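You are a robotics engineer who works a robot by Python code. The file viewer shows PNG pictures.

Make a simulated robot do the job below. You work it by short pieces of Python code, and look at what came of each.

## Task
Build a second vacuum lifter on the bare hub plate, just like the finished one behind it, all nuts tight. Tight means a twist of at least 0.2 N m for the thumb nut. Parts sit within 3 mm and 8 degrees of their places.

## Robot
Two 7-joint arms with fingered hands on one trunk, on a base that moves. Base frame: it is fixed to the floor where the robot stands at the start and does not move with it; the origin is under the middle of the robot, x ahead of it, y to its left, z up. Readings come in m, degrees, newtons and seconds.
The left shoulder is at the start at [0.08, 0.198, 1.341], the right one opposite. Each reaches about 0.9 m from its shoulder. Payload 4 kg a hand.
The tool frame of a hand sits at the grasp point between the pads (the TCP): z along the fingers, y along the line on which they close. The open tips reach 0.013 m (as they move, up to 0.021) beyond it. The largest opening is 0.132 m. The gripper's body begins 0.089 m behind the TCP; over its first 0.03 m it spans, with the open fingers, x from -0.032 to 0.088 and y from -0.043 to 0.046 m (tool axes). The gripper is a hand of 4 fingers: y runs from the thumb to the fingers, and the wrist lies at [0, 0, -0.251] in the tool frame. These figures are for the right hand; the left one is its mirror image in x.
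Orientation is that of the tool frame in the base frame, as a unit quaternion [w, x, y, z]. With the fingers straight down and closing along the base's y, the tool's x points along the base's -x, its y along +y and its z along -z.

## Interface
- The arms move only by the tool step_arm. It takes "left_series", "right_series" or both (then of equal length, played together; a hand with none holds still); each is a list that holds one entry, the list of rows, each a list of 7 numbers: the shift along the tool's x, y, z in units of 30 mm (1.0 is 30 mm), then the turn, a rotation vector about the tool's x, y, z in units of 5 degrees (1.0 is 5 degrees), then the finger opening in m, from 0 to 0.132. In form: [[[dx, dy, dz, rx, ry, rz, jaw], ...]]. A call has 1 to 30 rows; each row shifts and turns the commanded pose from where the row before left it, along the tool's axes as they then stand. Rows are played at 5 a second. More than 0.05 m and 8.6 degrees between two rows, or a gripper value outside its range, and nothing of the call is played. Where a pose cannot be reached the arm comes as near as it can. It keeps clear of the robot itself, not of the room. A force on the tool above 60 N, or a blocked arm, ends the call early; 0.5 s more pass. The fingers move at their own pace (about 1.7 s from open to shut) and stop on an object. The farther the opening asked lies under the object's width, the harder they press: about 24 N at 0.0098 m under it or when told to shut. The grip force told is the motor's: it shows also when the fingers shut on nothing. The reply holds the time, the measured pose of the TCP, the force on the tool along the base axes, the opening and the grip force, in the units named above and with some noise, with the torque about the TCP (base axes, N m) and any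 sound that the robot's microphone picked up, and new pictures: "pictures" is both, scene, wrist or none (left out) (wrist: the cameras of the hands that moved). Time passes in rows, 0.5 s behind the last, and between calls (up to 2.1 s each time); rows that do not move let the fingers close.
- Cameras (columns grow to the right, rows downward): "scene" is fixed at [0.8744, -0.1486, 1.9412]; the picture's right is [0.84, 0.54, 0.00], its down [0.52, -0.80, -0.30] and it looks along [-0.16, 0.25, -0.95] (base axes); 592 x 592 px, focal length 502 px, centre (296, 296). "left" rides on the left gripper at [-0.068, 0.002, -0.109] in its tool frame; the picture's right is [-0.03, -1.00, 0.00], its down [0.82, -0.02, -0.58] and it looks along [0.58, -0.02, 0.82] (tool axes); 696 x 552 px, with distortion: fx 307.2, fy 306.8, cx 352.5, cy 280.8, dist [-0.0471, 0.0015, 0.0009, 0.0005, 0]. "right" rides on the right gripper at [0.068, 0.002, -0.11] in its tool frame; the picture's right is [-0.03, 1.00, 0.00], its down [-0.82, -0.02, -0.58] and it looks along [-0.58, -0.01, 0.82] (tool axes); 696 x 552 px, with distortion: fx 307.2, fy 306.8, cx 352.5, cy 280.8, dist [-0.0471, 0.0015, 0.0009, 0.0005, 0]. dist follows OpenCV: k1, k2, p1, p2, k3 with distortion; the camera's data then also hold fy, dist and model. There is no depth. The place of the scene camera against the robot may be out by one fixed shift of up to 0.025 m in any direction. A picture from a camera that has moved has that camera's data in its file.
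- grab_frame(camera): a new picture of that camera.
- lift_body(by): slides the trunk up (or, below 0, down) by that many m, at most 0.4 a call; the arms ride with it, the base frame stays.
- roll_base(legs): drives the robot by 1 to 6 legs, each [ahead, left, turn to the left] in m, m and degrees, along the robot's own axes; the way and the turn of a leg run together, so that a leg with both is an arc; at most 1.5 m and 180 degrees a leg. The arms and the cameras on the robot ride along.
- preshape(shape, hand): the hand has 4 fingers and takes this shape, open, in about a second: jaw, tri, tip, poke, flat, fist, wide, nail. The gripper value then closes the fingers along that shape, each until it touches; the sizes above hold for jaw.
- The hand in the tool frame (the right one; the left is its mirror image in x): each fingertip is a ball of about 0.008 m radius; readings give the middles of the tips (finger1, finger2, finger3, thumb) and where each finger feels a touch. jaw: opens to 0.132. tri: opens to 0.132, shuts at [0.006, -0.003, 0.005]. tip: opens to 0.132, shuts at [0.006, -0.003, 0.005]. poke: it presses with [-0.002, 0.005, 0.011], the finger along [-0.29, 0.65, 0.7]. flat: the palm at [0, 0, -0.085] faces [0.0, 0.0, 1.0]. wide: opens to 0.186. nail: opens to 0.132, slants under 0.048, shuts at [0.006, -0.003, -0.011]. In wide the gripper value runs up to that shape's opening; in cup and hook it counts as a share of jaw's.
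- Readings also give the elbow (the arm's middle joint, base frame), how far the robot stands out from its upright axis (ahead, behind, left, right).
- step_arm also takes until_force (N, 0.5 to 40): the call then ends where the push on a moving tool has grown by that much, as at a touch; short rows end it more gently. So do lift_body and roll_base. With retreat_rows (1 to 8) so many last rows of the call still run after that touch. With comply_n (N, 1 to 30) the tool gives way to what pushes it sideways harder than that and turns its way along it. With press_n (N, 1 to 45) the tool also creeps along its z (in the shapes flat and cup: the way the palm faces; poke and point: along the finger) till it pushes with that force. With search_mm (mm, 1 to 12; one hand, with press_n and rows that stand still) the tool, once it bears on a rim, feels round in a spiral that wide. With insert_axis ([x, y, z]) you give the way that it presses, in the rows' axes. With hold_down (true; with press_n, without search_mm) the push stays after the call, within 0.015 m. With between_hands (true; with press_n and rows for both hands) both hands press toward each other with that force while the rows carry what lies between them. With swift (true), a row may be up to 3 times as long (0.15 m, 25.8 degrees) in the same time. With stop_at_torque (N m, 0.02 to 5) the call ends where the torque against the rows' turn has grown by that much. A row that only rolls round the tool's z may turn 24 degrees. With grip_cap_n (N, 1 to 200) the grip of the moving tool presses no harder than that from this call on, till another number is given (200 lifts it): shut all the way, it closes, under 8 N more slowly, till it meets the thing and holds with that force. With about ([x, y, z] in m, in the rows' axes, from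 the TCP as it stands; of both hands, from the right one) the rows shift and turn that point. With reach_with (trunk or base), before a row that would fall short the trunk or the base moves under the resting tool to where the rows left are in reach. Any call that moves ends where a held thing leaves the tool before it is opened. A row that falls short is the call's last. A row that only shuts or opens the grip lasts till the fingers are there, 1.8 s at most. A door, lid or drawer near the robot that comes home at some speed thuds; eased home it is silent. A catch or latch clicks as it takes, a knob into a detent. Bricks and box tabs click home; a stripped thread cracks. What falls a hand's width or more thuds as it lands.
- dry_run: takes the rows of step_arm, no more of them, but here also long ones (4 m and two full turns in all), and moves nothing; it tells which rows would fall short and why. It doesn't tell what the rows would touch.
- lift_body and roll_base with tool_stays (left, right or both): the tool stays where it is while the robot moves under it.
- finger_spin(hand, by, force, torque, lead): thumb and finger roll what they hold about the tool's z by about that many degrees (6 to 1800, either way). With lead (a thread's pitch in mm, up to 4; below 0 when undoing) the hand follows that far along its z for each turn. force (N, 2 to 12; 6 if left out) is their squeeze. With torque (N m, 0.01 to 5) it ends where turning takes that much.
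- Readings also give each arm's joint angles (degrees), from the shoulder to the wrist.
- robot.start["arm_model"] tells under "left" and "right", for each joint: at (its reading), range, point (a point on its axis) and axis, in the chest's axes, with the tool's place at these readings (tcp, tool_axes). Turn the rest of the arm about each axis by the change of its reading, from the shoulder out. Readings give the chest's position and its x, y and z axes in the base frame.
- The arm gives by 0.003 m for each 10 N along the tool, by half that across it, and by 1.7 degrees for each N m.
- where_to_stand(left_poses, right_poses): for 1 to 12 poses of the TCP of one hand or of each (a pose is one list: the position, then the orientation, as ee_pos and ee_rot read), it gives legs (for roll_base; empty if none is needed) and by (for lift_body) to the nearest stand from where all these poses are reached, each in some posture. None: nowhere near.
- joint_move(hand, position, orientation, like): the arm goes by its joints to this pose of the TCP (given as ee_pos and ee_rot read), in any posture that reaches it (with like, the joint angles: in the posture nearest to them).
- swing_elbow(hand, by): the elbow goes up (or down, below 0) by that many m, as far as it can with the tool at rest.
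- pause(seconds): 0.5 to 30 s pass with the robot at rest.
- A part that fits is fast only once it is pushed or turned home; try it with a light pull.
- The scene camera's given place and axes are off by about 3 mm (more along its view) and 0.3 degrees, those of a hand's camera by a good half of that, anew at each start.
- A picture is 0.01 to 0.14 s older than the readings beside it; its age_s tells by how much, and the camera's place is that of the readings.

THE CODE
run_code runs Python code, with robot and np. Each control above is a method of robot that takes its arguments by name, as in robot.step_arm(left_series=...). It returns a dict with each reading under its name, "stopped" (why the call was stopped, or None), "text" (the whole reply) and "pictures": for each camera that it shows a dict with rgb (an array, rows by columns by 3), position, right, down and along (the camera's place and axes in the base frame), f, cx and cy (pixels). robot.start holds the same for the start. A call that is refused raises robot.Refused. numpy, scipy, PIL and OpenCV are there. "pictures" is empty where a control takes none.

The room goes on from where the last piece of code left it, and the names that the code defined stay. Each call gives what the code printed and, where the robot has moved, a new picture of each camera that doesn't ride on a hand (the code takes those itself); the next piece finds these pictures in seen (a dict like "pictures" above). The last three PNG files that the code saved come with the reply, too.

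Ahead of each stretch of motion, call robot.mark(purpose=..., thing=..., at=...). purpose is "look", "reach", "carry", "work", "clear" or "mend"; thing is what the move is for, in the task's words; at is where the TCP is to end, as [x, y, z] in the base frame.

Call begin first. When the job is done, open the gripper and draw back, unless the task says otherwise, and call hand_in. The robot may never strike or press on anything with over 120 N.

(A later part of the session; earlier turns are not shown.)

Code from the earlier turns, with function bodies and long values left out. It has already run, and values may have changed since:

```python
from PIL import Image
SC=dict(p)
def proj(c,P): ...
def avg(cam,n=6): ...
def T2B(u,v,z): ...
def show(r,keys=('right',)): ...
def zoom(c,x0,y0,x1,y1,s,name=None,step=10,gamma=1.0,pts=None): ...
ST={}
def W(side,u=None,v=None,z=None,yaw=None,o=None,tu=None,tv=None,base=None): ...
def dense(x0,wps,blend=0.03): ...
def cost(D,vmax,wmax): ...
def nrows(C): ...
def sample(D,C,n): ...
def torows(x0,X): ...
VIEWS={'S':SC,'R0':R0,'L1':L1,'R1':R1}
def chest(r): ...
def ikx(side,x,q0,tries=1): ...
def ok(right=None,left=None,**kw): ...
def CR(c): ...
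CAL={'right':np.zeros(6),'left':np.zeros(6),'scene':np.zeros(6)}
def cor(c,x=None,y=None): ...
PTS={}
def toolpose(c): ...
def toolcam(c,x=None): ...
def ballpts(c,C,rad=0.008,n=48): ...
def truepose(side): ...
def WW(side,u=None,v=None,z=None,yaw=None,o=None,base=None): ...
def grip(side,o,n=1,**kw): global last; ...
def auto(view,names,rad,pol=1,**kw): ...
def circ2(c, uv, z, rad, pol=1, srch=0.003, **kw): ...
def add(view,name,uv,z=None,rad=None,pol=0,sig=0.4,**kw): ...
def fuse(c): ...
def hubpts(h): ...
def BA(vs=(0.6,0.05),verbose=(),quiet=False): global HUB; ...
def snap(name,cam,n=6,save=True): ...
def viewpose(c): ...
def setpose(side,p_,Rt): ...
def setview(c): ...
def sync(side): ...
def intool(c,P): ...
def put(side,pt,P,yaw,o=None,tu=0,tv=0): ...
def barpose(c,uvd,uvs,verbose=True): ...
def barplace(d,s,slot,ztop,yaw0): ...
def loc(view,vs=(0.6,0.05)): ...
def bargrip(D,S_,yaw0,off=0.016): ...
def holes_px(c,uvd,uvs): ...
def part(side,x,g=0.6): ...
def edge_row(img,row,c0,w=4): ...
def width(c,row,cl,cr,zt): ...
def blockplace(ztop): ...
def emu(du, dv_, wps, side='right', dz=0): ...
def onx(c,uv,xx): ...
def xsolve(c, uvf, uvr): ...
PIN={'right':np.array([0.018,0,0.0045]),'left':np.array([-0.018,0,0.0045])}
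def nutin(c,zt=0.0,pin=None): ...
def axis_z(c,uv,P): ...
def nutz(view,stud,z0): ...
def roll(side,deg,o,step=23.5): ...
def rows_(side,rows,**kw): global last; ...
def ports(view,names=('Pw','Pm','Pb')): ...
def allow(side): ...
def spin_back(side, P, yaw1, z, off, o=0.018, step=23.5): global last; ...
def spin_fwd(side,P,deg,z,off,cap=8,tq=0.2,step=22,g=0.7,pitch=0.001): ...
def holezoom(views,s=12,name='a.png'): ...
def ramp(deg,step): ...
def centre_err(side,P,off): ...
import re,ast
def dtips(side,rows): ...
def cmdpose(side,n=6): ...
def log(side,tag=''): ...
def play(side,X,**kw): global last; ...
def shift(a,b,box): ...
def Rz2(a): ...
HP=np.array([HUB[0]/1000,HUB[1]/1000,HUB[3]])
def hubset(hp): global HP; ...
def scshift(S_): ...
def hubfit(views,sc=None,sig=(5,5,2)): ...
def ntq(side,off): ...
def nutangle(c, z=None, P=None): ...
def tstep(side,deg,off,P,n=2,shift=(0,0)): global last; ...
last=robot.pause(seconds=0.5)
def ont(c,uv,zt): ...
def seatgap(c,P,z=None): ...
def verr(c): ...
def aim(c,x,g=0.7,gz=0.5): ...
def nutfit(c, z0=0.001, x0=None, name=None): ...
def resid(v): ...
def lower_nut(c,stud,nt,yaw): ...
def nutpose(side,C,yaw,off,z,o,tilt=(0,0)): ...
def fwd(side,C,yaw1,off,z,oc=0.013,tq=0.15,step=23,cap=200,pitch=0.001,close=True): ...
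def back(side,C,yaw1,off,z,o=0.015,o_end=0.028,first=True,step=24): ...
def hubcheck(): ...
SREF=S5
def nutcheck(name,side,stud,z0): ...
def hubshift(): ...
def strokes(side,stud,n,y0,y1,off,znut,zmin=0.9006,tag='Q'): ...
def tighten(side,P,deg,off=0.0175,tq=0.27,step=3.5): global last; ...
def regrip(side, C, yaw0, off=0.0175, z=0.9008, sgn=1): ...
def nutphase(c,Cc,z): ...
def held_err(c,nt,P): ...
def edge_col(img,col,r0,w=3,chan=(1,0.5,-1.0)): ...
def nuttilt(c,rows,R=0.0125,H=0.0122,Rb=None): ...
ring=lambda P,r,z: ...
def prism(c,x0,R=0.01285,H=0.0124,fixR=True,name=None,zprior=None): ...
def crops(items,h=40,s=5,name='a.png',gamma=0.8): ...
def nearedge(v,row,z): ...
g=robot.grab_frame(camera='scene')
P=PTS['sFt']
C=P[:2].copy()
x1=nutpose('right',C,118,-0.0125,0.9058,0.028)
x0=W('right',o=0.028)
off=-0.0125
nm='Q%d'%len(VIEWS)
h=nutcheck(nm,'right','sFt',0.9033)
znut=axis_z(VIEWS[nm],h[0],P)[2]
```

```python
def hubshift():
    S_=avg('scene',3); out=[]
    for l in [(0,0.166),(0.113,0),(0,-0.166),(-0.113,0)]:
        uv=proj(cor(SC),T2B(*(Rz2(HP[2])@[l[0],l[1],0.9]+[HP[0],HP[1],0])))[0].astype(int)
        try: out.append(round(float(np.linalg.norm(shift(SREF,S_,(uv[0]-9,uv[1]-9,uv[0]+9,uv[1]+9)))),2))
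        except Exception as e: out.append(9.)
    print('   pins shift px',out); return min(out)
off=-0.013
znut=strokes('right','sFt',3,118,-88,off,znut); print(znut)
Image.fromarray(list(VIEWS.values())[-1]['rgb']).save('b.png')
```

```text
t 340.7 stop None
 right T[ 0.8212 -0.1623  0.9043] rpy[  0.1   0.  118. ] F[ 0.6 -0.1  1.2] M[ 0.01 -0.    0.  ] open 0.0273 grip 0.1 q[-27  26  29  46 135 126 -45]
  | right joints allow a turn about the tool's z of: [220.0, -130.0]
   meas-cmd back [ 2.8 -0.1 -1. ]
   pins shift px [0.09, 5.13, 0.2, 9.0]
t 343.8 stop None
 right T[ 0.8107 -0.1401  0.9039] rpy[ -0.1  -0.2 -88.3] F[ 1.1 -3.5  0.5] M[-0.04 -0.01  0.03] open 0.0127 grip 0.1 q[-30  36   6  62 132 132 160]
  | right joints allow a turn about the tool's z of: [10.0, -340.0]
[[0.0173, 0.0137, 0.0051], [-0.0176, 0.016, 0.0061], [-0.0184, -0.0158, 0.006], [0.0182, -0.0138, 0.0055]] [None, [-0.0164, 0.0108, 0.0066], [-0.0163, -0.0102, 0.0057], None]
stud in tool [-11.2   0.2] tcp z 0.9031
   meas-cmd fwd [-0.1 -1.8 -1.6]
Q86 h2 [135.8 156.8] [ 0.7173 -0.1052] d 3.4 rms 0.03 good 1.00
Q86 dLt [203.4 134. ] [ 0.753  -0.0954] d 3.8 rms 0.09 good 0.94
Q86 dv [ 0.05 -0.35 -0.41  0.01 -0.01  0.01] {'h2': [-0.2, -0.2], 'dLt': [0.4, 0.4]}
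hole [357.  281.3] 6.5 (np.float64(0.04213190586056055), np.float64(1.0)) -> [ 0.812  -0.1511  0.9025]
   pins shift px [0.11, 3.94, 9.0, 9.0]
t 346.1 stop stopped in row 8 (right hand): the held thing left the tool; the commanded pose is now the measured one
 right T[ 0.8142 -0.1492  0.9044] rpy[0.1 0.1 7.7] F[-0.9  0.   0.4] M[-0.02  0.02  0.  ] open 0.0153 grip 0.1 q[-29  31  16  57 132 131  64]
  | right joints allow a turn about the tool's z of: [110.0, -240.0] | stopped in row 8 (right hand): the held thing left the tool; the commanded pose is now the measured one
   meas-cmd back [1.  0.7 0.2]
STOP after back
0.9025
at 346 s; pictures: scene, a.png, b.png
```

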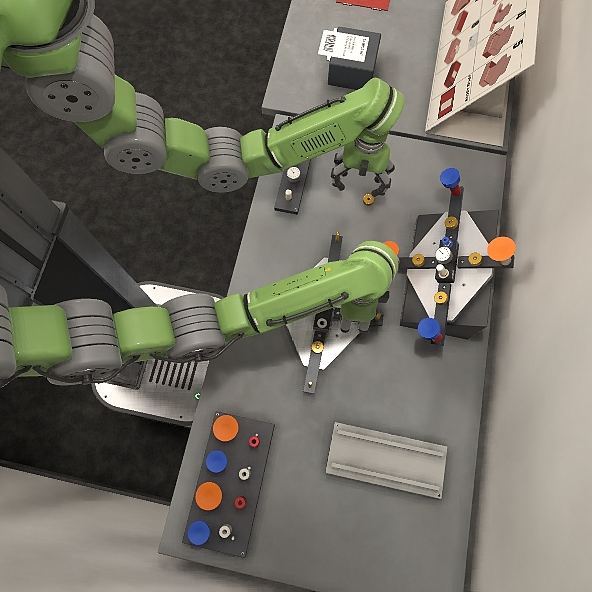

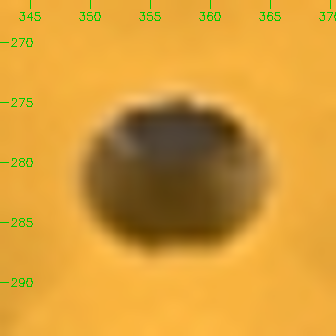

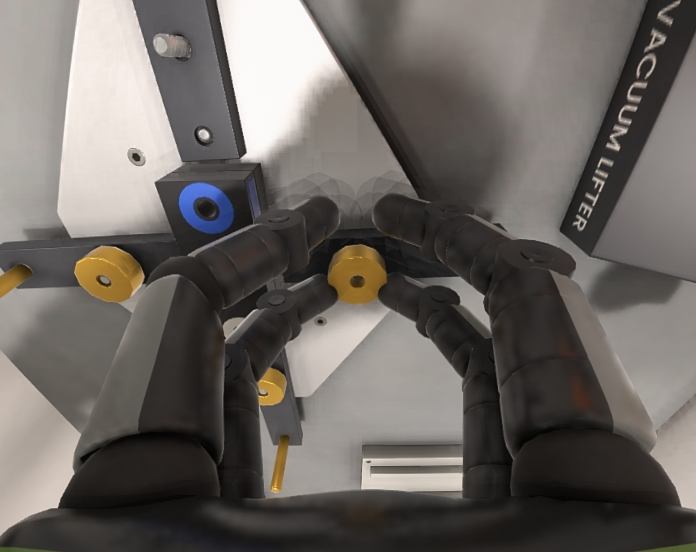

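```python
def fwdchk(side,stud,y1,off,znut,oc=0.0125,step=23,tq=0.15):
    P=PTS[stud]; C=P[:2].copy(); y0=ST[side][3]; z=max(znut+0.0018,0.9018)
    r=fwd(side,C,y1,off,z,oc=oc,step=step,tq=tq); centre_err(side,P,off); log(side,'fwd')
    nm='Q%d'%len(VIEWS); h=nutcheck(nm,side,stud,znut-abs(y1-y0)/360e3); znut=axis_z(VIEWS[nm],h[0],P)[2]
    if znut<0.9022: print('   seatgap',seatgap(VIEWS[nm],P))
    Image.fromarray(VIEWS[nm]['rgb']).save('b.png'); hubshift()
    return znut
r=back('right',C,118,off,0.9047,first=False); log('right','back')
znut=0.9028
if not r['stopped']:
    znut=fwdchk('right','sFt',-88,off,znut,oc=0.012); print(znut)
```

```text
t 347.8 stop None
 right T[ 0.8174 -0.1628  0.9047] rpy[  0.2   0.1 118. ] F[-0.4  0.5  0.2] M[-0.05  0.02 -0.03] open 0.0283 grip 0.0 q[-27  26  28  47 135 127 -46]
  | right joints allow a turn about the tool's z of: [220.0, -130.0]
   meas-cmd back [-0.1 -0.9 -0.7]
t 351.3 stop None
 right T[ 0.8107 -0.1411  0.9031] rpy[ -0.   -0.2 -88.1] F[-0.7 -5.2 -0.1] M[-0.04  0.06 -0.01] open 0.0167 grip 10.2 q[-30  36   6  63 132 132 160]
  | right joints allow a turn about the tool's z of: [10.0, -340.0]
[[0.018, 0.0054, 0.0002], [-0.0178, 0.0156, 0.0038], [-0.0183, -0.0144, 0.0052], [0.0178, -0.0091, 0.001]] [None, [-0.0162, 0.011, 0.0046], [-0.0163, -0.0102, 0.0045], None]
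stud in tool [-9.9  0.8] tcp z 0.9024
   meas-cmd fwd [-0.7 -3.1 -1.7]
Q87 h2 [134.3 154.3] [ 0.7172 -0.1055] d 3.4 rms 0.03 good 1.00
Q87 dLt [202.6 131.1] [ 0.7527 -0.0957] d 3.9 rms 0.10 good 1.00
Q87 dv [ 0.3  -0.49 -0.63  0.01 -0.02  0.02] {'h2': [-0.2, -0.2], 'dLt': [0.7, 0.4]}
hole [357.5 279.2] 6.5 (np.float64(0.05055968324529188), np.float64(1.0)) -> [ 0.8118 -0.1511  0.9017]
   seatgap (array([353.45, 270.58]), array([357.34, 274.07]), np.float64(5.1), np.float64(2.74))
   pins shift px [0.11, 4.32, 0.15, 9.0]
0.9017
at 351 s; pictures: scene, a.png, b.png
```

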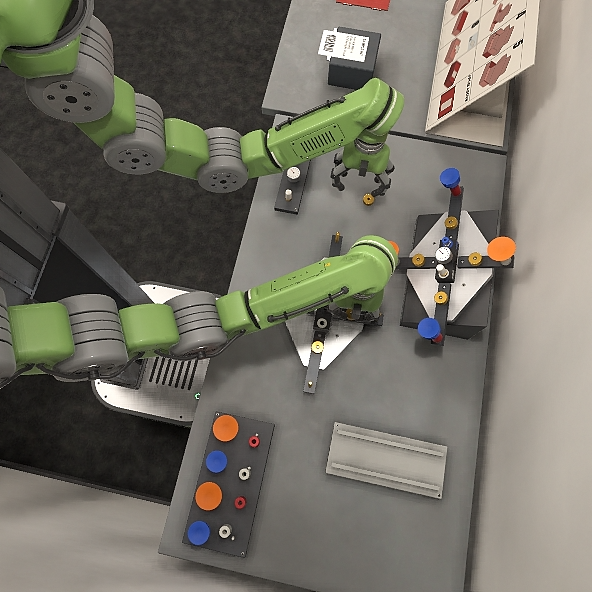

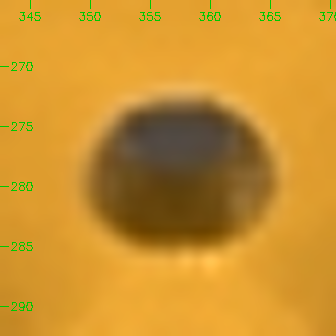

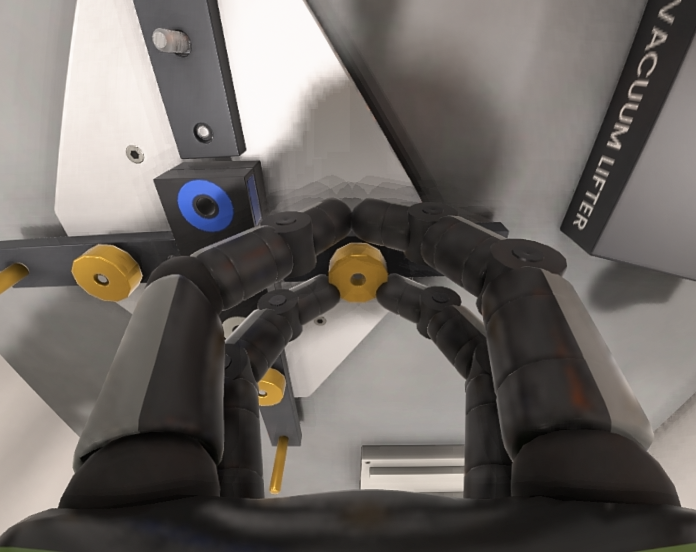

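```python
def fwd(side,C,yaw1,off,z,oc=0.013,tq=0.15,step=23,cap=200,pitch=0.001,close=True,dend=None):
    x0=ST[side].copy(); X=[W(side,o=oc)] if close else []
    dend=DEND.get(side,np.zeros(3)) if dend is None else dend
    xs=nutpose(side,C,x0[3],off,z,oc,x0[4:6]); d0=x0[:3]-xs[:3]
    for a in ramp(yaw1-x0[3],step):
        x=nutpose(side,C,x0[3]+(yaw1-x0[3])*a,off,z-pitch*a*abs(yaw1-x0[3])/360,oc,x0[4:6]); x[:3]+=d0*max(0,1-4*a)+dend*a*a; X.append(x)
    r=play(side,X,swift=True,stop_at_torque=tq,grip_cap_n=cap); print(r[side+'_fingertips'],r.get(side+'_touch')); return r
DEND={'right':np.array([0.0003,0.0015,0.0007])}
znut=0.9020
for i in range(2):
    r=back('right',C,118,off,max(znut+0.0018,0.9018)); log('right','back')
    if r['stopped']: break
    znut=fwdchk('right','sFt',-88,off,znut,oc=0.0122); print(znut)
    if last['stopped']: break
```

```text
t 355.0 stop None
 right T[ 0.8192 -0.1628  0.9034] rpy[  0.1   0.1 118.2] F[ 0.1 -0.  -0.1] M[ 0.03 -0.02 -0.02] open 0.0284 grip 0.0 q[-27  26  28  48 135 127 -46]
  | right joints allow a turn about the tool's z of: [220.0, -130.0]
   meas-cmd back [ 1.3 -0.1 -0.5]
t 358.5 stop None
 right T[ 0.8118 -0.1396  0.9034] rpy[ -0.1  -0.1 -88.4] F[-1.  -5.2 -0.8] M[0.01 0.01 0.03] open 0.0163 grip 11.3 q[-30  36   6  63 132 131 160]
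  | right joints allow a turn about the tool's z of: [10.0, -340.0]
[[0.0186, 0.0053, 0.0002], [-0.0189, 0.0159, 0.0036], [-0.017, -0.0166, 0.0045], [0.018, -0.0076, 0.0023]] [None, [-0.0171, 0.0106, 0.0031], [-0.0162, -0.0118, 0.0054], None]
stud in tool [-12.1   0.1] tcp z 0.9027
   meas-cmd fwd [-0.3 -2.4 -1.2]
Q88 h2 [133.5 159.2] [ 0.7166 -0.1048] d 3.5 rms 0.03 good 1.00
Q88 dLt [201.3 136.4] [ 0.7524 -0.0951] d 3.9 rms 0.09 good 1.00
Q88 dv [ 0.57 -0.13  0.03  0.   -0.    0.01] {'h2': [-0.1, -0.1], 'dLt': [0.3, 0.3]}
hole [356.2 282.5] 6.6 (np.float64(0.046696129942445624), np.float64(1.0)) -> [ 0.8122 -0.1511  0.902 ]
   seatgap (array([358.11, 273.3 ]), array([355.87, 278.45]), np.float64(4.7), np.float64(3.84))
   pins shift px [0.11, 3.33, 9.0, 10.51]
0.902
t 362.0 stop None
 right T[ 0.8194 -0.1627  0.9044] rpy[  0.3   0.1 118. ] F[1.2 0.9 0. ] M[0.   0.03 0.01] open 0.0280 grip 0.1 q[-27  27  27  48 135 127 -46]
  | right joints allow a turn about the tool's z of: [220.0, -130.0]
   meas-cmd back [ 1.7 -0.4 -0.1]
t 365.5 stop None
 right T[ 0.8123 -0.1398  0.9032] rpy[  0.1  -0.3 -88.4] F[-1.2 -7.1  0.1] M[-0.03 -0.01 -0.02] open 0.0162 grip 9.8 q[-30  36   5  62 132 132 160]
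  | right joints allow a turn about the tool's z of: [10.0, -340.0]
[[0.0183, 0.0048, -0.0006], [-0.0181, 0.0156, 0.004], [-0.0187, -0.0162, 0.0048], [0.0176, -0.0086, 0.0018]] [None, [-0.0163, 0.0104, 0.0041], [-0.0158, -0.0108, 0.0052], None]
stud in tool [-11.5  -0.4] tcp z 0.9026
   meas-cmd fwd [ 0.3 -2.9 -1.3]
Q89 h2 [132.4 157.7] [ 0.7172 -0.1048] d 3.4 rms 0.04 good 1.00
Q89 dLt [200.  135.1] [ 0.7528 -0.0952] d 4.1 rms 0.17 good 1.00
Q89 dv [ 0.24 -0.03 -0.32  0.   -0.01  0.01] {'h2': [-0.2, -0.1], 'dLt': [0.5, 0.2]}
hole [355.8 280.3] 6.5 (np.float64(0.04819829536824045), np.float64(1.0)) -> [ 0.8123 -0.1511  0.9014]
   seatgap (array([355.72, 278.08]), array([355.8 , 280.27]), np.float64(6.7), np.float64(1.64))
   pins shift px [0.11, 3.42, 9.0, 9.0]
0.9014
at 366 s; pictures: scene, a.png, b.png
```

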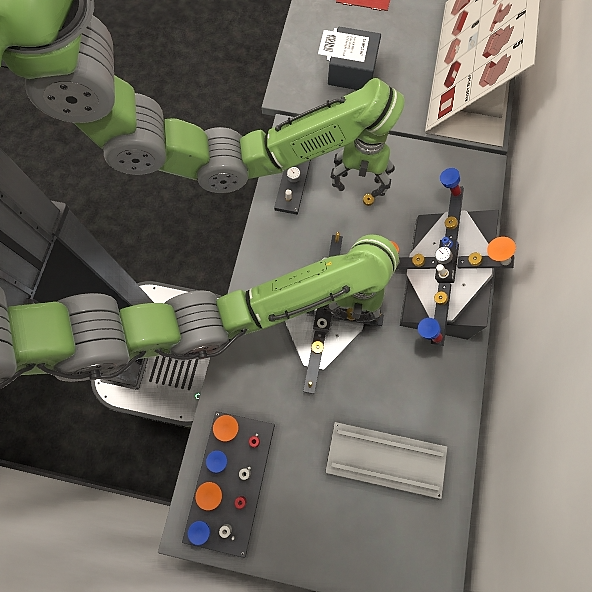

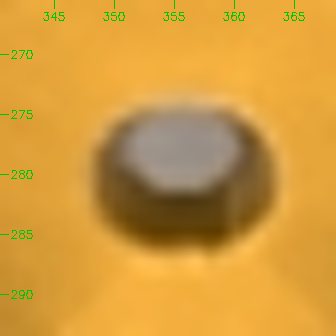

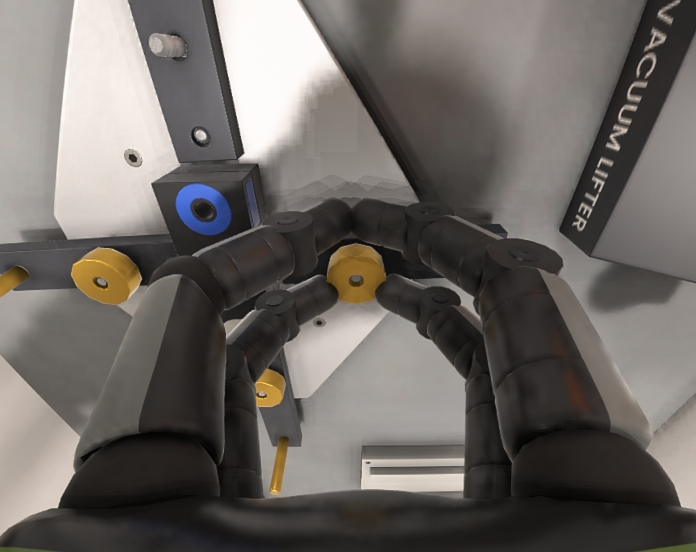

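```python
off=-0.0135
r=back('right',C,118,off,0.9030); log('right','back')
if not r['stopped']:
    znut=fwdchk('right','sFt',-88,off,0.9012,oc=0.0132,step=20,tq=0.1); print(znut)
```

```text
t 370.1 stop None
 right T[ 0.8187 -0.164   0.9026] rpy[  0.3   0.1 118. ] F[0.2 0.  0.3] M[ 0.01 -0.   -0.01] open 0.0268 grip 0.0 q[-27  26  27  48 135 127 -46]
  | right joints allow a turn about the tool's z of: [220.0, -130.0]
   meas-cmd back [ 0.6 -0.8 -1.1]
t 373.9 stop None
 right T[ 0.8122 -0.1366  0.903 ] rpy[ -0.2   0.  -88.4] F[-1.8 -3.6 -3.1] M[ 0.06  0.03 -0.01] open 0.0163 grip 8.9 q[-30  37   5  62 132 131 161]
  | right joints allow a turn about the tool's z of: [10.0, -340.0]
[[0.018, 0.0052, 0.001], [-0.0182, 0.017, 0.0048], [-0.0182, -0.0179, 0.0056], [0.017, -0.0087, 0.0027]] [None, [-0.018, 0.0111, 0.0052], [-0.0188, -0.0125, 0.0053], None]
stud in tool [-14.1  -0.2] tcp z 0.9024
   meas-cmd fwd [ 0.  -0.8 -0.7]
Q90 h2 [135.2 165.2] [ 0.7166 -0.1053] d 3.5 rms 0.04 good 1.00
Q90 dLt [202.2 143.7] [ 0.7524 -0.0957] d 4.0 rms 0.09 good 0.96
Q90 dv [ 0.5  -0.59 -0.17  0.01 -0.    0.01] {'h2': [-0.1, -0.1], 'dLt': [0.3, 0.1]}
hole [355.9 286.1] 6.5 (np.float64(0.048332578301850955), np.float64(1.0)) -> [ 0.8123 -0.1511  0.9009]
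   seatgap (array([355.84, 284.61]), array([355.86, 286.08]), np.float64(6.6), np.float64(1.14))
   pins shift px [0.11, 0.6, 0.12, 11.4]
0.9009
at 374 s; pictures: scene, a.png, b.png
```

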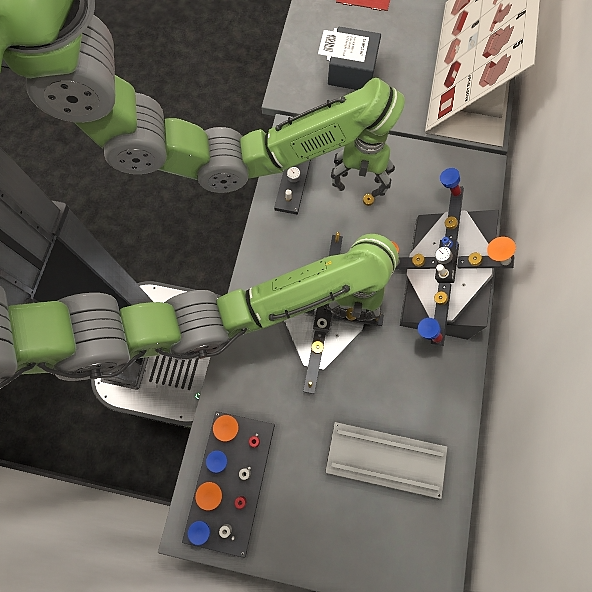

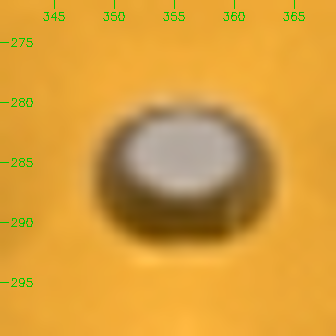

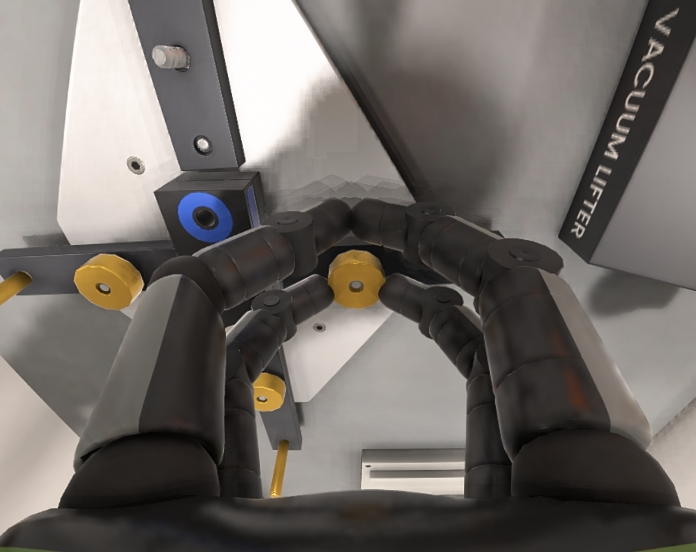

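```python
r=back('right',C,118,off,0.9025); log('right','back')
if not r['stopped']:
    znut=fwdchk('right','sFt',-88,off,0.9006,oc=0.0132,step=9,tq=0.07); print(znut); ntq('right',off)
```

```text
t 377.0 stop None
 right T[ 0.8189 -0.1647  0.9026] rpy[  0.4   0.3 118. ] F[-0.5 -0.4  0.2] M[-0.01  0.03  0.  ] open 0.0276 grip 0.1 q[-27  26  27  48 134 127 -46]
  | right joints allow a turn about the tool's z of: [220.0, -130.0]
   meas-cmd back [ 0.3 -1.6  0.1]
t 382.9 stop None
 right T[ 0.8117 -0.1388  0.9014] rpy[ -0.   -0.2 -88.3] F[-1.4 -5.3 -0.4] M[-0.01  0.03 -0.01] open 0.0165 grip 9.5 q[-30  36   5  62 132 131 161]
  | right joints allow a turn about the tool's z of: [10.0, -340.0]
[[0.0184, 0.0051, -0.0002], [-0.0178, 0.0166, 0.0042], [-0.0177, -0.0174, 0.0048], [0.0183, -0.0104, 0.002]] [None, [-0.0157, 0.0107, 0.0032], [-0.0166, -0.0122, 0.0052], None]
stud in tool [-12.9   0.3] tcp z 0.9013
   meas-cmd fwd [-0.5 -2.1 -1.2]
Q91 h2 [132.7 161.5] [ 0.7168 -0.1046] d 3.5 rms 0.05 good 1.00
Q91 dLt [200.7 139.1] [ 0.7525 -0.095 ] d 3.9 rms 0.08 good 0.90
Q91 dv [ 0.52  0.04 -0.03  0.   -0.    0.01] {'h2': [-0.1, -0.1], 'dLt': [0.4, 0.2]}
hole [356.4 282.7] 6.5 (np.float64(0.044891675165084674), np.float64(1.0)) -> [ 0.812  -0.1511  0.9   ]
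   seatgap (array([356.27, 281.83]), array([356.36, 282.66]), np.float64(6.5), np.float64(0.64))
   pins shift px [0.11, 0.48, 0.14, 9.0]
0.9
   torque about the nut 0.011 grip 9.5 [[0.0184, 0.0051, -0.0002], [-0.0178, 0.0166, 0.0042], [-0.0177, -0.0174, 0.0048], [0.0183, -0.0104, 0.002]] [None, [-0.0157, 0.0107, 0.0032], [-0.0166, -0.0122, 0.0052], None]
at 383 s; pictures: scene, a.png, b.png
```

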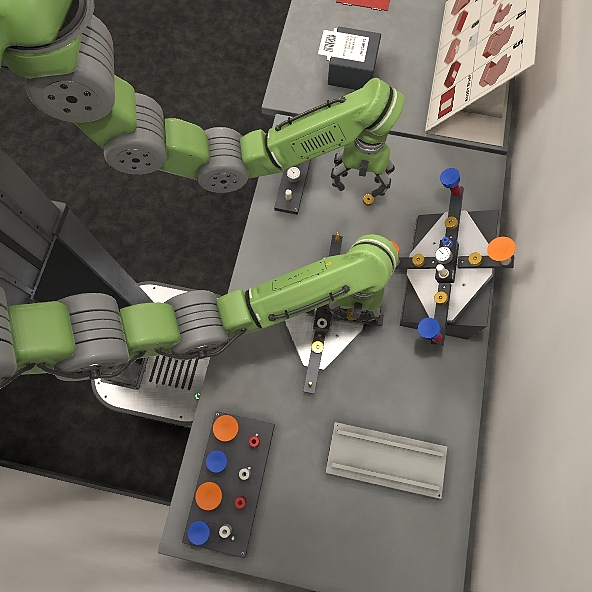

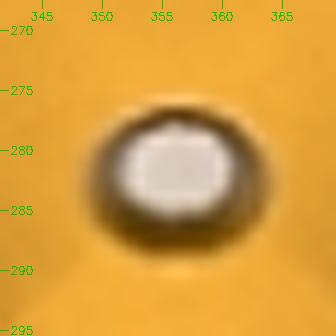

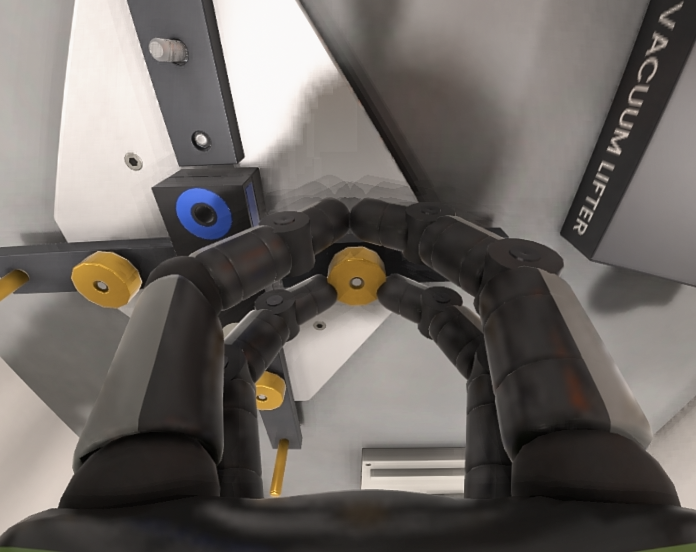

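```python
r=back('right',C,118,-0.0145,0.9020); log('right','back')
if not r['stopped']:
    znut=fwdchk('right','sFt',-88,-0.0140,0.9000,oc=0.0128,step=7.5,tq=0.06); print(znut); ntq('right',-0.014)
```

```text
t 387.4 stop None
 right T[ 0.8193 -0.1635  0.8999] rpy[  0.1   0.1 118. ] F[-0.4  0.3  0. ] M[ 0.01  0.04 -0.01] open 0.0277 grip 0.0 q[-27  26  27  48 135 127 -45]
  | right joints allow a turn about the tool's z of: [220.0, -130.0]
   meas-cmd back [ 0.8  0.1 -2.3]
t 390.9 stop stopped in row 12 (right hand): the torque grew by the amount asked; the commanded pose is now the measured one
 right T[ 0.8035 -0.1603  0.9019] rpy[-0.1  0.5 46.3] F[ 0.5  0.1 -2.1] M[-0.01  0.   -0.03] open 0.0163 grip 9.8 q[-28  26  21  58 131 132  24]
  | right joints allow a turn about the tool's z of: [150.0, -200.0] | stopped in row 12 (right hand): the torque grew by the amount asked; the commanded pose is now the measured one
[[0.0179, 0.0049, -0.0002], [-0.0174, 0.0173, 0.0056], [-0.0181, -0.017, 0.0049], [0.0185, -0.0085, 0.002]] [None, [-0.0167, 0.0122, 0.0063], [-0.0187, -0.0111, 0.0045], None]
stud in tool [-12.6  -0. ] tcp z 0.9012
   meas-cmd fwd [ 0.9  0.7 -0.6]
Q92 h1 [310.3 154. ] [ 0.7915 -0.1988] d 3.4 rms 0.03 good 1.00
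Q92 dNt [524.7 120.7] [ 0.7243 -0.1518] d 4.1 rms 0.03 good 1.00
Q92 dRt [355.7  59.2] [ 0.7556 -0.2087] d 3.6 rms 0.09 good 1.00
Q92 dv [-0.1  -0.93  0.05  0.01 -0.02  0.02] {'h1': [-0.2, -0.2], 'dNt': [-0.2, 0.3], 'dRt': [0.6, 0.0]}
hole [357.3 284.5] 6.5 (np.float64(0.024403788012902425), np.float64(1.0)) -> [ 0.812  -0.151   0.8998]
   seatgap (array([357.3 , 283.65]), array([357.37, 284.45]), np.float64(6.5), np.float64(0.64))
   pins shift px [0.09, 0.16, 0.21, 9.0]
0.8998
   torque about the nut -0.026 grip 9.8 [[0.0179, 0.0049, -0.0002], [-0.0174, 0.0173, 0.0056], [-0.0181, -0.017, 0.0049], [0.0185, -0.0085, 0.002]] [None, [-0.0167, 0.0122, 0.0063], [-0.0187, -0.0111, 0.0045], None]
at 391 s; pictures: scene, a.png, b.png
```

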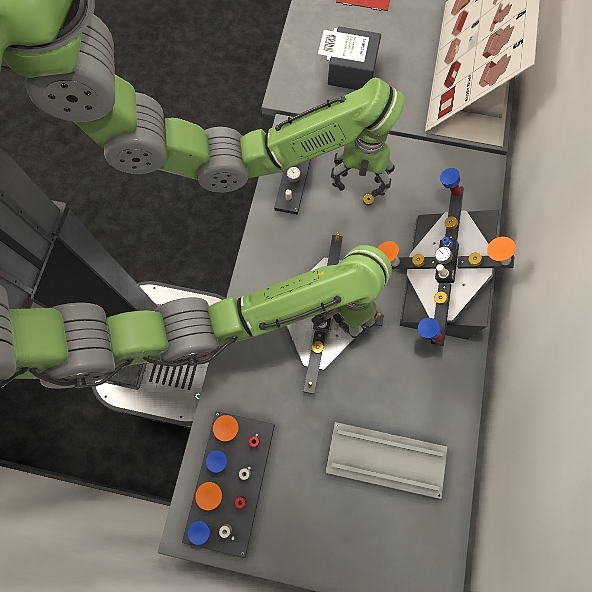

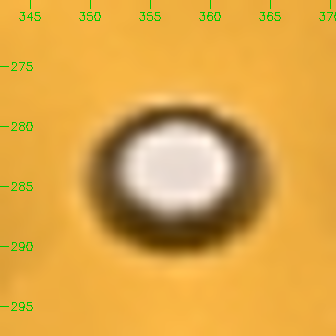

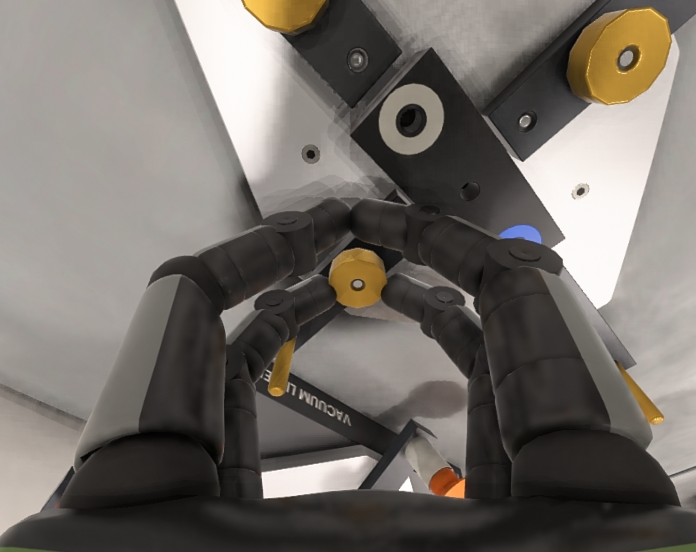

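```python
a=nutangle(VIEWS['Q92'],P=P); print(a, ST['right'])
print([ (y,round((a[0]-y)%30,1)) for y in range(95,120,3)])
```

```text
(np.float64(14.0), [np.float64(14.0), np.float64(14.3)], array([-13.4,   0.2,   1.3])) [ 0.80246727 -0.16087197  0.90172866 46.52163101 -0.28520612  0.15611114  0.0128    ]
[(95, np.float64(9.0)), (98, np.float64(6.0)), (101, np.float64(3.0)), (104, np.float64(0.0)), (107, np.float64(27.0)), (110, np.float64(24.0)), (113, np.float64(21.0)), (116, np.float64(18.0)), (119, np.float64(15.0))]
at 391 s; pictures: none, as the robot has not moved
```

```python
def regrip2(side,C,yaw0,off,z=0.9008):
    y=ST[side][3]; d=yaw0-y; sgn=np.sign(off)
    X=[nutpose(side,C,y+1,sgn*0.0135,z,0.022),nutpose(side,C,y+min(10,d*.15),sgn*0.011,z,0.025),nutpose(side,C,y+d*0.4,sgn*0.010,z,0.027),nutpose(side,C,y+d*0.7,sgn*0.013,z,0.030),nutpose(side,C,y+d*0.93,sgn*0.0165,z,0.030),nutpose(side,C,yaw0,off,z,0.030)]
    play(side,X,swift=True); log(side); centre_err(side,np.r_[C,0.9],off)
    print('   nut',nutangle(snap('tmp',side,n=3,save=False),P=np.r_[C,0.8992]))
regrip2('right',C,112,-0.0175,0.9012)
```

```text
t 392.4 stop None
 right T[ 0.8197 -0.1671  0.9011] rpy[  0.2   0.1 112.1] F[-0.8 -0.6 -0.1] M[ 0.01 -0.01 -0.01] open 0.0297 grip 0.0 q[-27  26  26  49 135 127 -40]
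  | right joints allow a turn about the tool's z of: [210.0, -140.0]
   meas-cmd  [ 0.5 -0.4  0.3]
stud in tool [-18.1   0.2] tcp z 0.9015
   nut (np.float64(14.4), [np.float64(14.3), np.float64(14.8)], array([-18.6,   0.7,   2.3]))
at 392 s; pictures: scene
```

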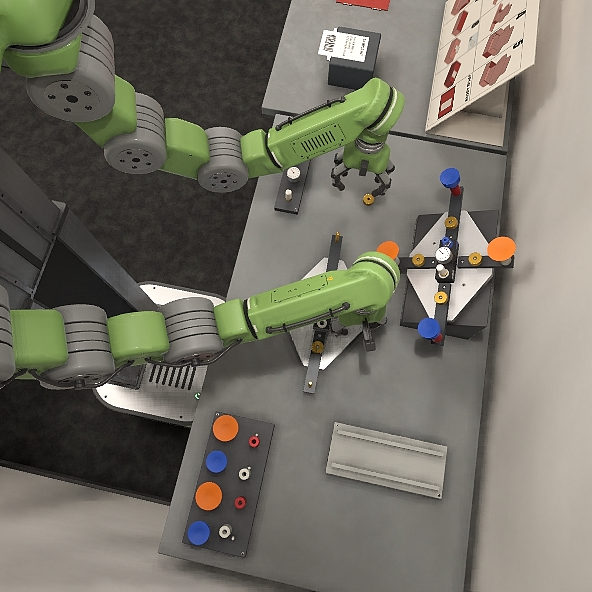

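```python
rows_('right',[[0,0,0,0,0,0,0.0]]*5)
m=tighten('right',P,73,off=-0.0178,tq=0.27); hubshift(); Image.fromarray(VIEWS['tmp']['rgb']).save('b.png'); print(seatgap(VIEWS['tmp'],P))
```

```text
t 394.8 stop None
 right T[ 0.8194 -0.1672  0.9004] rpy[  0.1   0.2 111.8] F[ 0.  -0.4 -1.1] M[-0.05 -0.   -0.12] open 0.0043 grip 24.1 q[-27  26  26  49 135 127 -40]
  | right joints allow a turn about the tool's z of: [210.0, -140.0]
t 400.8 stop stopped in row 20 (right hand): the torque grew by the amount asked; the commanded pose is now the measured one
 right T[ 0.8002 -0.1637  0.9016] rpy[-0.   0.6 44.6] F[ 0.4 -0.1  0.3] M[-0.03  0.08  0.16] open 0.0043 grip 24.2 q[-28  25  22  59 131 133  25]
  | right joints allow a turn about the tool's z of: [150.0, -210.0] | stopped in row 20 (right hand): the torque grew by the amount asked; the commanded pose is now the measured one
   torque about the nut 0.166 grip 24.2 [[0.0183, 0.006, 0.0044], [-0.0187, 0.0169, 0.0039], [-0.0179, -0.0175, 0.0047], [0.0186, -0.0019, 0.0038]] [None, [-0.0184, 0.0119, 0.0037], [-0.0173, -0.0121, 0.0052], None]
   nut (np.float64(26.8), [np.float64(26.8), np.float64(26.8)], array([-18.4,   0.3,   1.7])) phase 12.4
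   pins shift px [0.1, 0.23, 0.14, 9.0]
(array([357.67, 292.08]), array([357.72, 292.74]), np.float64(6.5), np.float64(0.44))
at 401 s; pictures: scene, b.png
```

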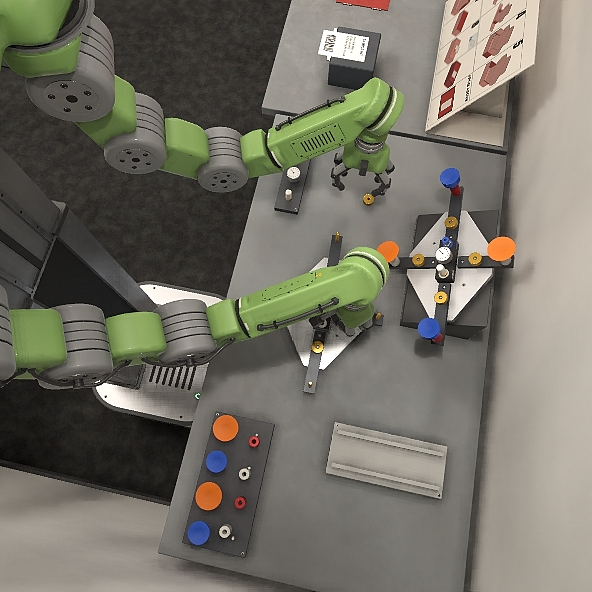

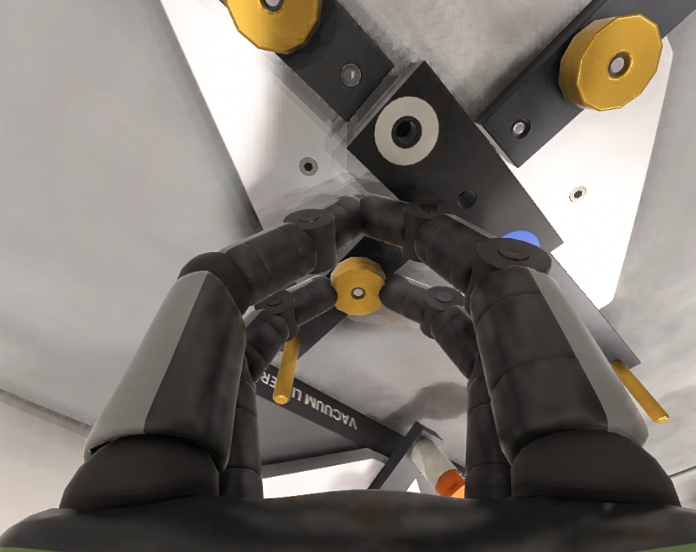

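```python
regrip('right',C,102,0.0178,0.9012,sgn=-1)
m0=ntq('right',-0.0178)
```

```text
t 402.4 stop None
 right T[ 0.8169 -0.1688  0.901 ] rpy[  0.2   0.3 102. ] F[ 0.  -0.5  0.2] M[-0.01 -0.01  0.  ] open 0.0333 grip 0.1 q[-27  26  26  51 134 128 -31]
  | right joints allow a turn about the tool's z of: [200.0, -150.0]
   meas-cmd  [ 0.6 -0.1 -0.8]
stud in tool [-18.    0.6] tcp z 0.9004
   nut (np.float64(27.8), [np.float64(27.9), np.float64(27.3)], array([-18.4,   0.9,   1.1]))
t 405.3 stop None
 right T[ 0.8166 -0.169   0.9005] rpy[  0.1   0.3 101.9] F[ 0.4 -0.3 -2. ] M[-0.04 -0.06 -0.11] open 0.0043 grip 23.6 q[-27  26  26  51 134 128 -30]
  | right joints allow a turn about the tool's z of: [200.0, -150.0]
   torque about the nut -0.104 grip 23.6 [[0.0175, 0.0055, 0.0056], [-0.0175, 0.0168, 0.0043], [-0.018, -0.016, 0.0049], [0.018, -0.0029, 0.0046]] [None, [-0.0177, 0.0125, 0.0045], [-0.0189, -0.0117, 0.0055], None]
at 405 s; pictures: scene
```

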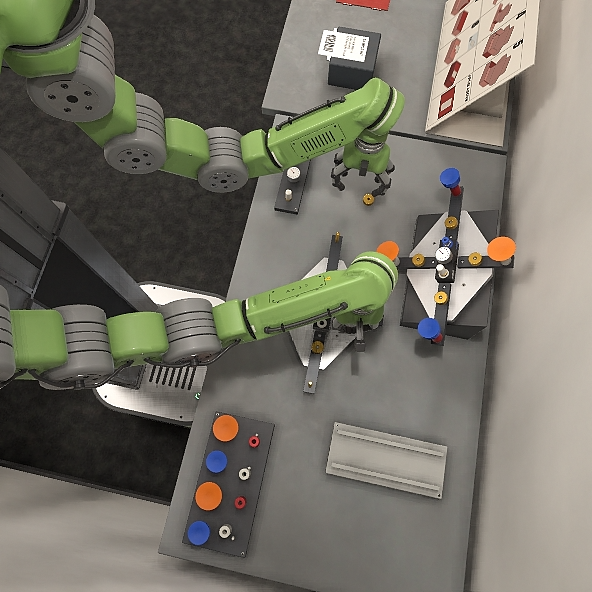

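```python
m=tighten('right',P,63,off=-0.0178,tq=0.38); hubshift(); Image.fromarray(VIEWS['tmp']['rgb']).save('b.png'); print(seatgap(VIEWS['tmp'],P))
```

```text
t 411.4 stop stopped in row 18 (right hand): the torque grew by the amount asked; the commanded pose is now the measured one
 right T[ 0.8002 -0.1651  0.9027] rpy[ 0.1  0.4 43.8] F[-1.1 -0.7 -0.6] M[-0.01  0.08  0.33] open 0.0042 grip 24.0 q[-28  25  22  59 131 133  25]
  | right joints allow a turn about the tool's z of: [150.0, -210.0] | stopped in row 18 (right hand): the torque grew by the amount asked; the commanded pose is now the measured one
   torque about the nut 0.325 grip 24.0 [[0.0185, 0.0061, 0.0041], [-0.0191, 0.0174, 0.0053], [-0.0181, -0.0155, 0.0034], [0.0179, -0.0044, 0.0038]] [None, [-0.0199, 0.0139, 0.0041], [-0.0157, -0.0125, 0.0041], None]
   nut (np.float64(19.9), [np.float64(19.7), np.float64(20.3)], array([-19.6,   1. ,   2.4])) phase 6.6
   pins shift px [0.1, 0.2, 0.15, 9.0]
(array([359.31, 293.32]), array([359.38, 294.02]), np.float64(6.5), np.float64(0.54))
at 411 s; pictures: scene, b.png
```

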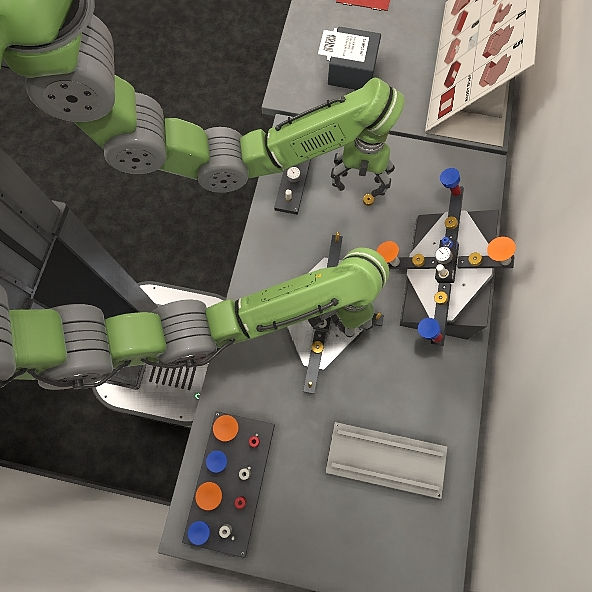

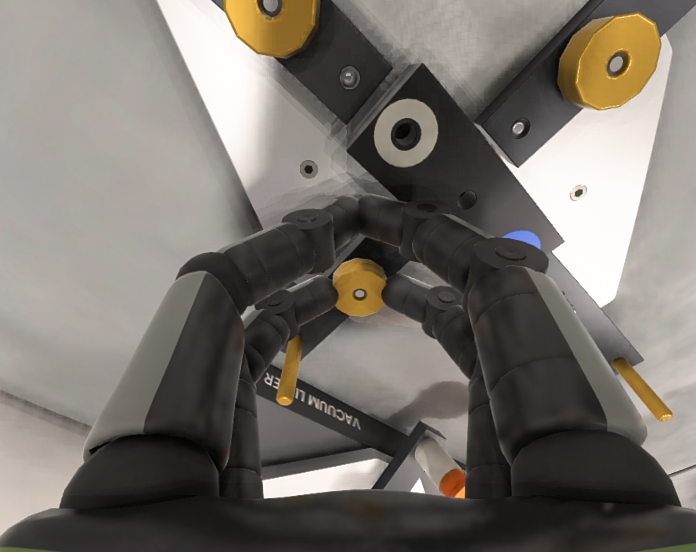

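```python
c=snap('L10','left'); print(proj(cor(c),T2B(*PTS['N4'])))
print([k for k in VIEWS if k.startswith('L')]); print(CAL)
```

```text
[[401.81703866 214.5894146 ]]
['L1', 'L2', 'L3', 'L4', 'L10']
{'right': array([-2.09223272,  0.73529192,  3.90544759, -0.08571118,  0.09053214,  0.0875181 ]), 'left': array([-0.44912948,  1.38844854, -2.48310398, -0.279323  ,  0.08550554, -0.02476137]), 'scene': array([-2.16235915,  3.99329705, 15.28039474,  0.05917734, -0.21288015, -0.13316798])}
at 411 s; pictures: L10.png
```

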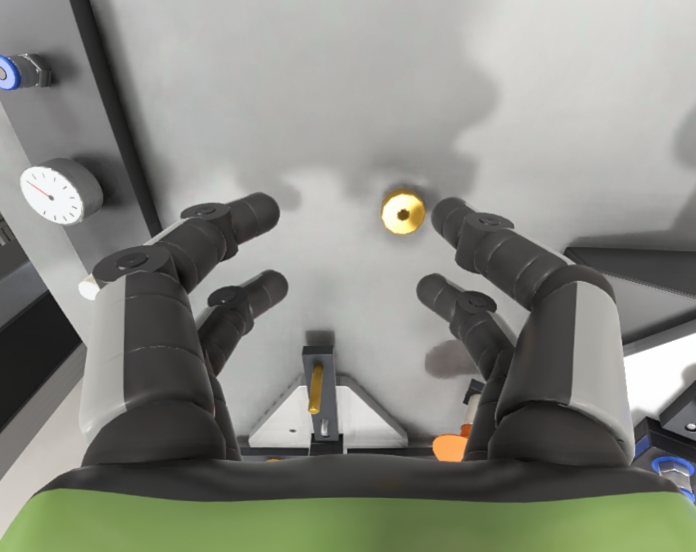

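```python
c=VIEWS['L10']; tc=toolcam(c)
tips=np.array([[sx*0.018,sy*0.0383,0.005] for sx in(-1,1) for sy in(-1,1)])
uv=proj(tc,tips); print(uv.round(1))
pts=[]
for t in tips:
    d=t-tc['position']; d/=np.linalg.norm(d); a=np.cross(d,[0,0,1]); a/=np.linalg.norm(a); b=np.cross(d,a)
    pts+= [proj(tc,t+0.008*(np.cos(x)*a+np.sin(x)*b))[0] for x in np.radians(np.arange(0,360,20))]
zoom(c,220,175,490,325,4,'a.png',gamma=0.7,pts=np.array(pts))
P=PTS['sLt']
for yaw in (120,135,145,155):
    ok(left=[put('left',PIN['left'],P+[0,0,0.03],yaw,0.03)])
```

```text
[[448.5 216.9]
 [260.6 212.3]
 [433.  287.3]
 [271.6 283.9]]
7 ['every row is in reach']
8 ['every row is in reach']
9 ['every row is in reach']
10 ['every row is in reach']
at 411 s; pictures: scene, a.png
```

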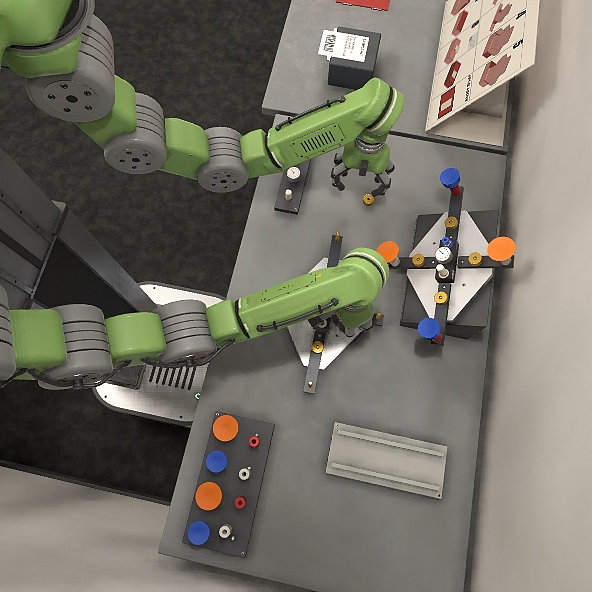

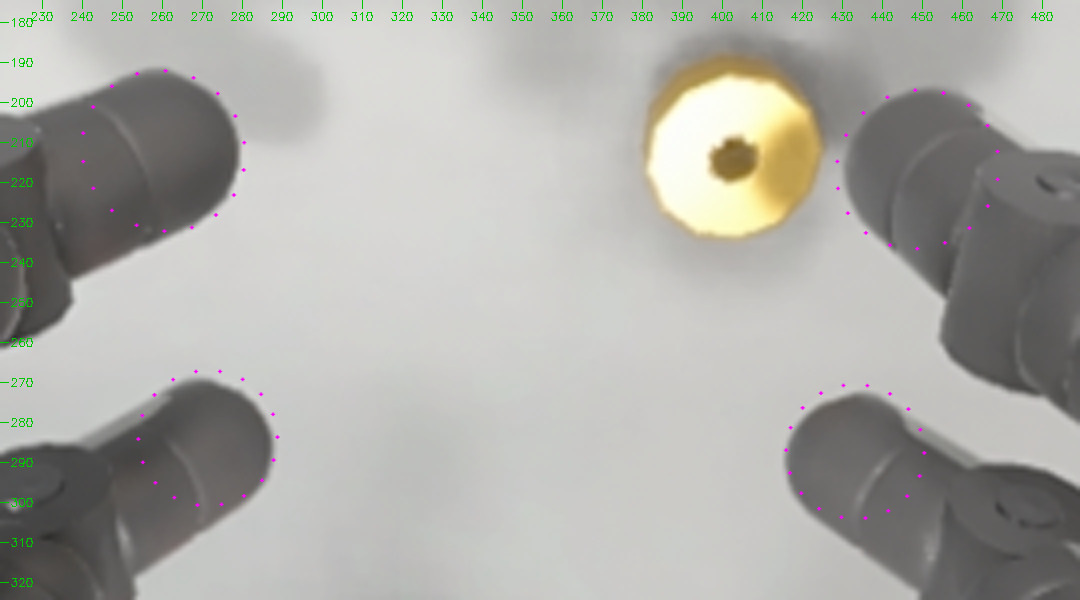

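```python
def both(XR=None,XL=None,**kw):
    global last
    XX={s:list(X) for s,X in (('right',XR),('left',XL)) if X is not None}
    n=max(len(X) for X in XX.values())
    for s in XX: XX[s]+= [XX[s][-1]]*(n-len(XX[s]))
    RR={s:torows(ST[s],X) for s,X in XX.items()}
    if kw.pop('dry',False):
        print(n,[l for l in robot.dry_run(**{s+'_series':[R_[:30]] for s,R_ in RR.items()})['text'].split('\n') if 'fingertips' not in l]); return
    assert n<=30,n
    last=robot.step_arm(**{s+'_series':[R_] for s,R_ in RR.items()},**kw)
    for s in XX: ST[s]=XX[s][-1].copy()
    show(last,tuple(XX))
    if last['stopped']:
        k=int(re.search(r'row (\d+)',last['stopped']).group(1))
        for s in XX: ST[s]=XX[s][min(k,n)-1].copy(); setpose(s,*cmdpose(s,4))
    return last
def path(x0,wps,vmax=0.045,wmax=8.3,blend=0.03):
    D=dense(x0,wps,blend); Cc=cost(D,vmax,wmax); return list(sample(D,Cc,nrows(Cc[-1])))
PF=PTS['sFt']; Cf=PF[:2].copy(); y=ST['right'][3]
XR=[nutpose('right',Cf,y+1,-0.0155,0.9012,0.017),nutpose('right',Cf,y+4,-0.011,0.9025,0.023),nutpose('right',Cf,y+4,-0.011,0.912,0.024)]
hov=put('right',PIN['right'],PTS['SR1']+[0,0,0.045],0,0.032)
XR+=path(XR[-1],[WW('right',z=0.962,base=XR[-1],o=0.026),WW('right',z=0.962,base=hov),hov],blend=0.035)
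xl=put('left',PIN['left'],[*PTS['N4'][:2],0.887],115.3,0.038)
XL=path(W('left',o=0.06),[xl],vmax=0.015,wmax=5)
both(XR,XL,dry=True); print(len(XR),len(XL),hov,xl)
```

```text
13 ['every row is in reach']
13 7 [ 0.68930499 -0.44792384  0.95578082  0.          0.          0.          0.032     ] [  0.8096086    0.12166949   0.8915     115.3          0.           0.           0.038     ]
at 411 s; pictures: scene
```

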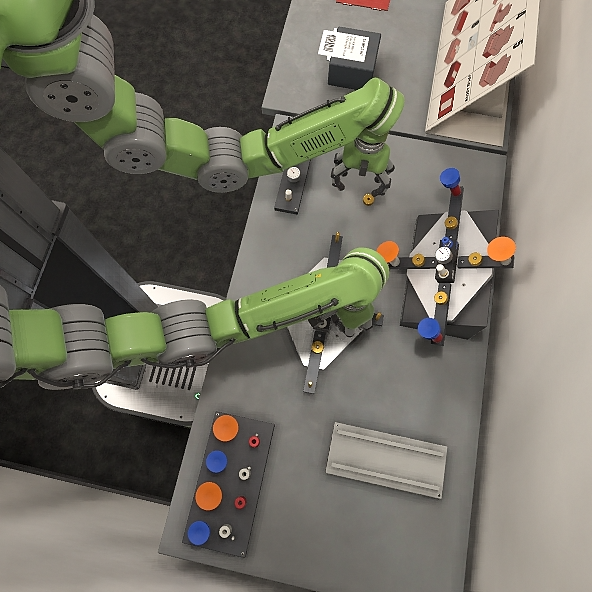

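```python
robot.mark(purpose='reach',thing='last thumb nut (left hand); right hand lets go of the far nut and goes to the red spacer',at=T2B(*xl[:3]).tolist())
last=robot.preshape(shape='tip',hand='left'); show(last,('left',))
ST['left'][6]=last['left_opening'] if last['left_opening']<0.13 else 0.132
XL=path(ST['left'],[xl],vmax=0.012,wmax=4); 
for i,x in enumerate(XL): x[6]=0.038
r=both(XR,XL); log('left'); log('right')
cl=snap('L11','left'); cr=snap('T1','right'); hubshift()
```

```text
t 412.3 stop None
 left T[0.7739 0.1408 0.9329] rpy[ 0.   0.  90.1] F[-0.4 -0.  -0.9] M[-0.03  0.01  0.01] open 0.1245 grip 0.0 q[ 20  13  26  78 110 159 -90]
t 415.7 stop None
 right T[ 0.6889 -0.4488  0.9545] rpy[ 0.1  0.3 -0. ] F[ 0.4  0.1 -0.4] M[-0.03  0.03  0.01] open 0.0312 grip 0.1 q[  6 -31  75  70 117 152  21]
 left T[0.8111 0.1209 0.89  ] rpy[  0.1  -0.1 115.4] F[-0.5  0.1  1.2] M[ 0.01 -0.   -0.03] open 0.0369 grip 0.2 q[ 16  27   1  81 125 141 -46]
  | left joints allow a turn about the tool's z of: [130.0, -210.0] | right joints allow a turn about the tool's z of: [160.0, -200.0]
   meas-cmd  [ 0.2 -0.6 -1.4]
   meas-cmd  [-0.2 -0.7 -1.3]
   pins shift px [0.1, 0.07, 9.0, 0.37]
at 416 s; pictures: scene, L11.png, T1.png
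```

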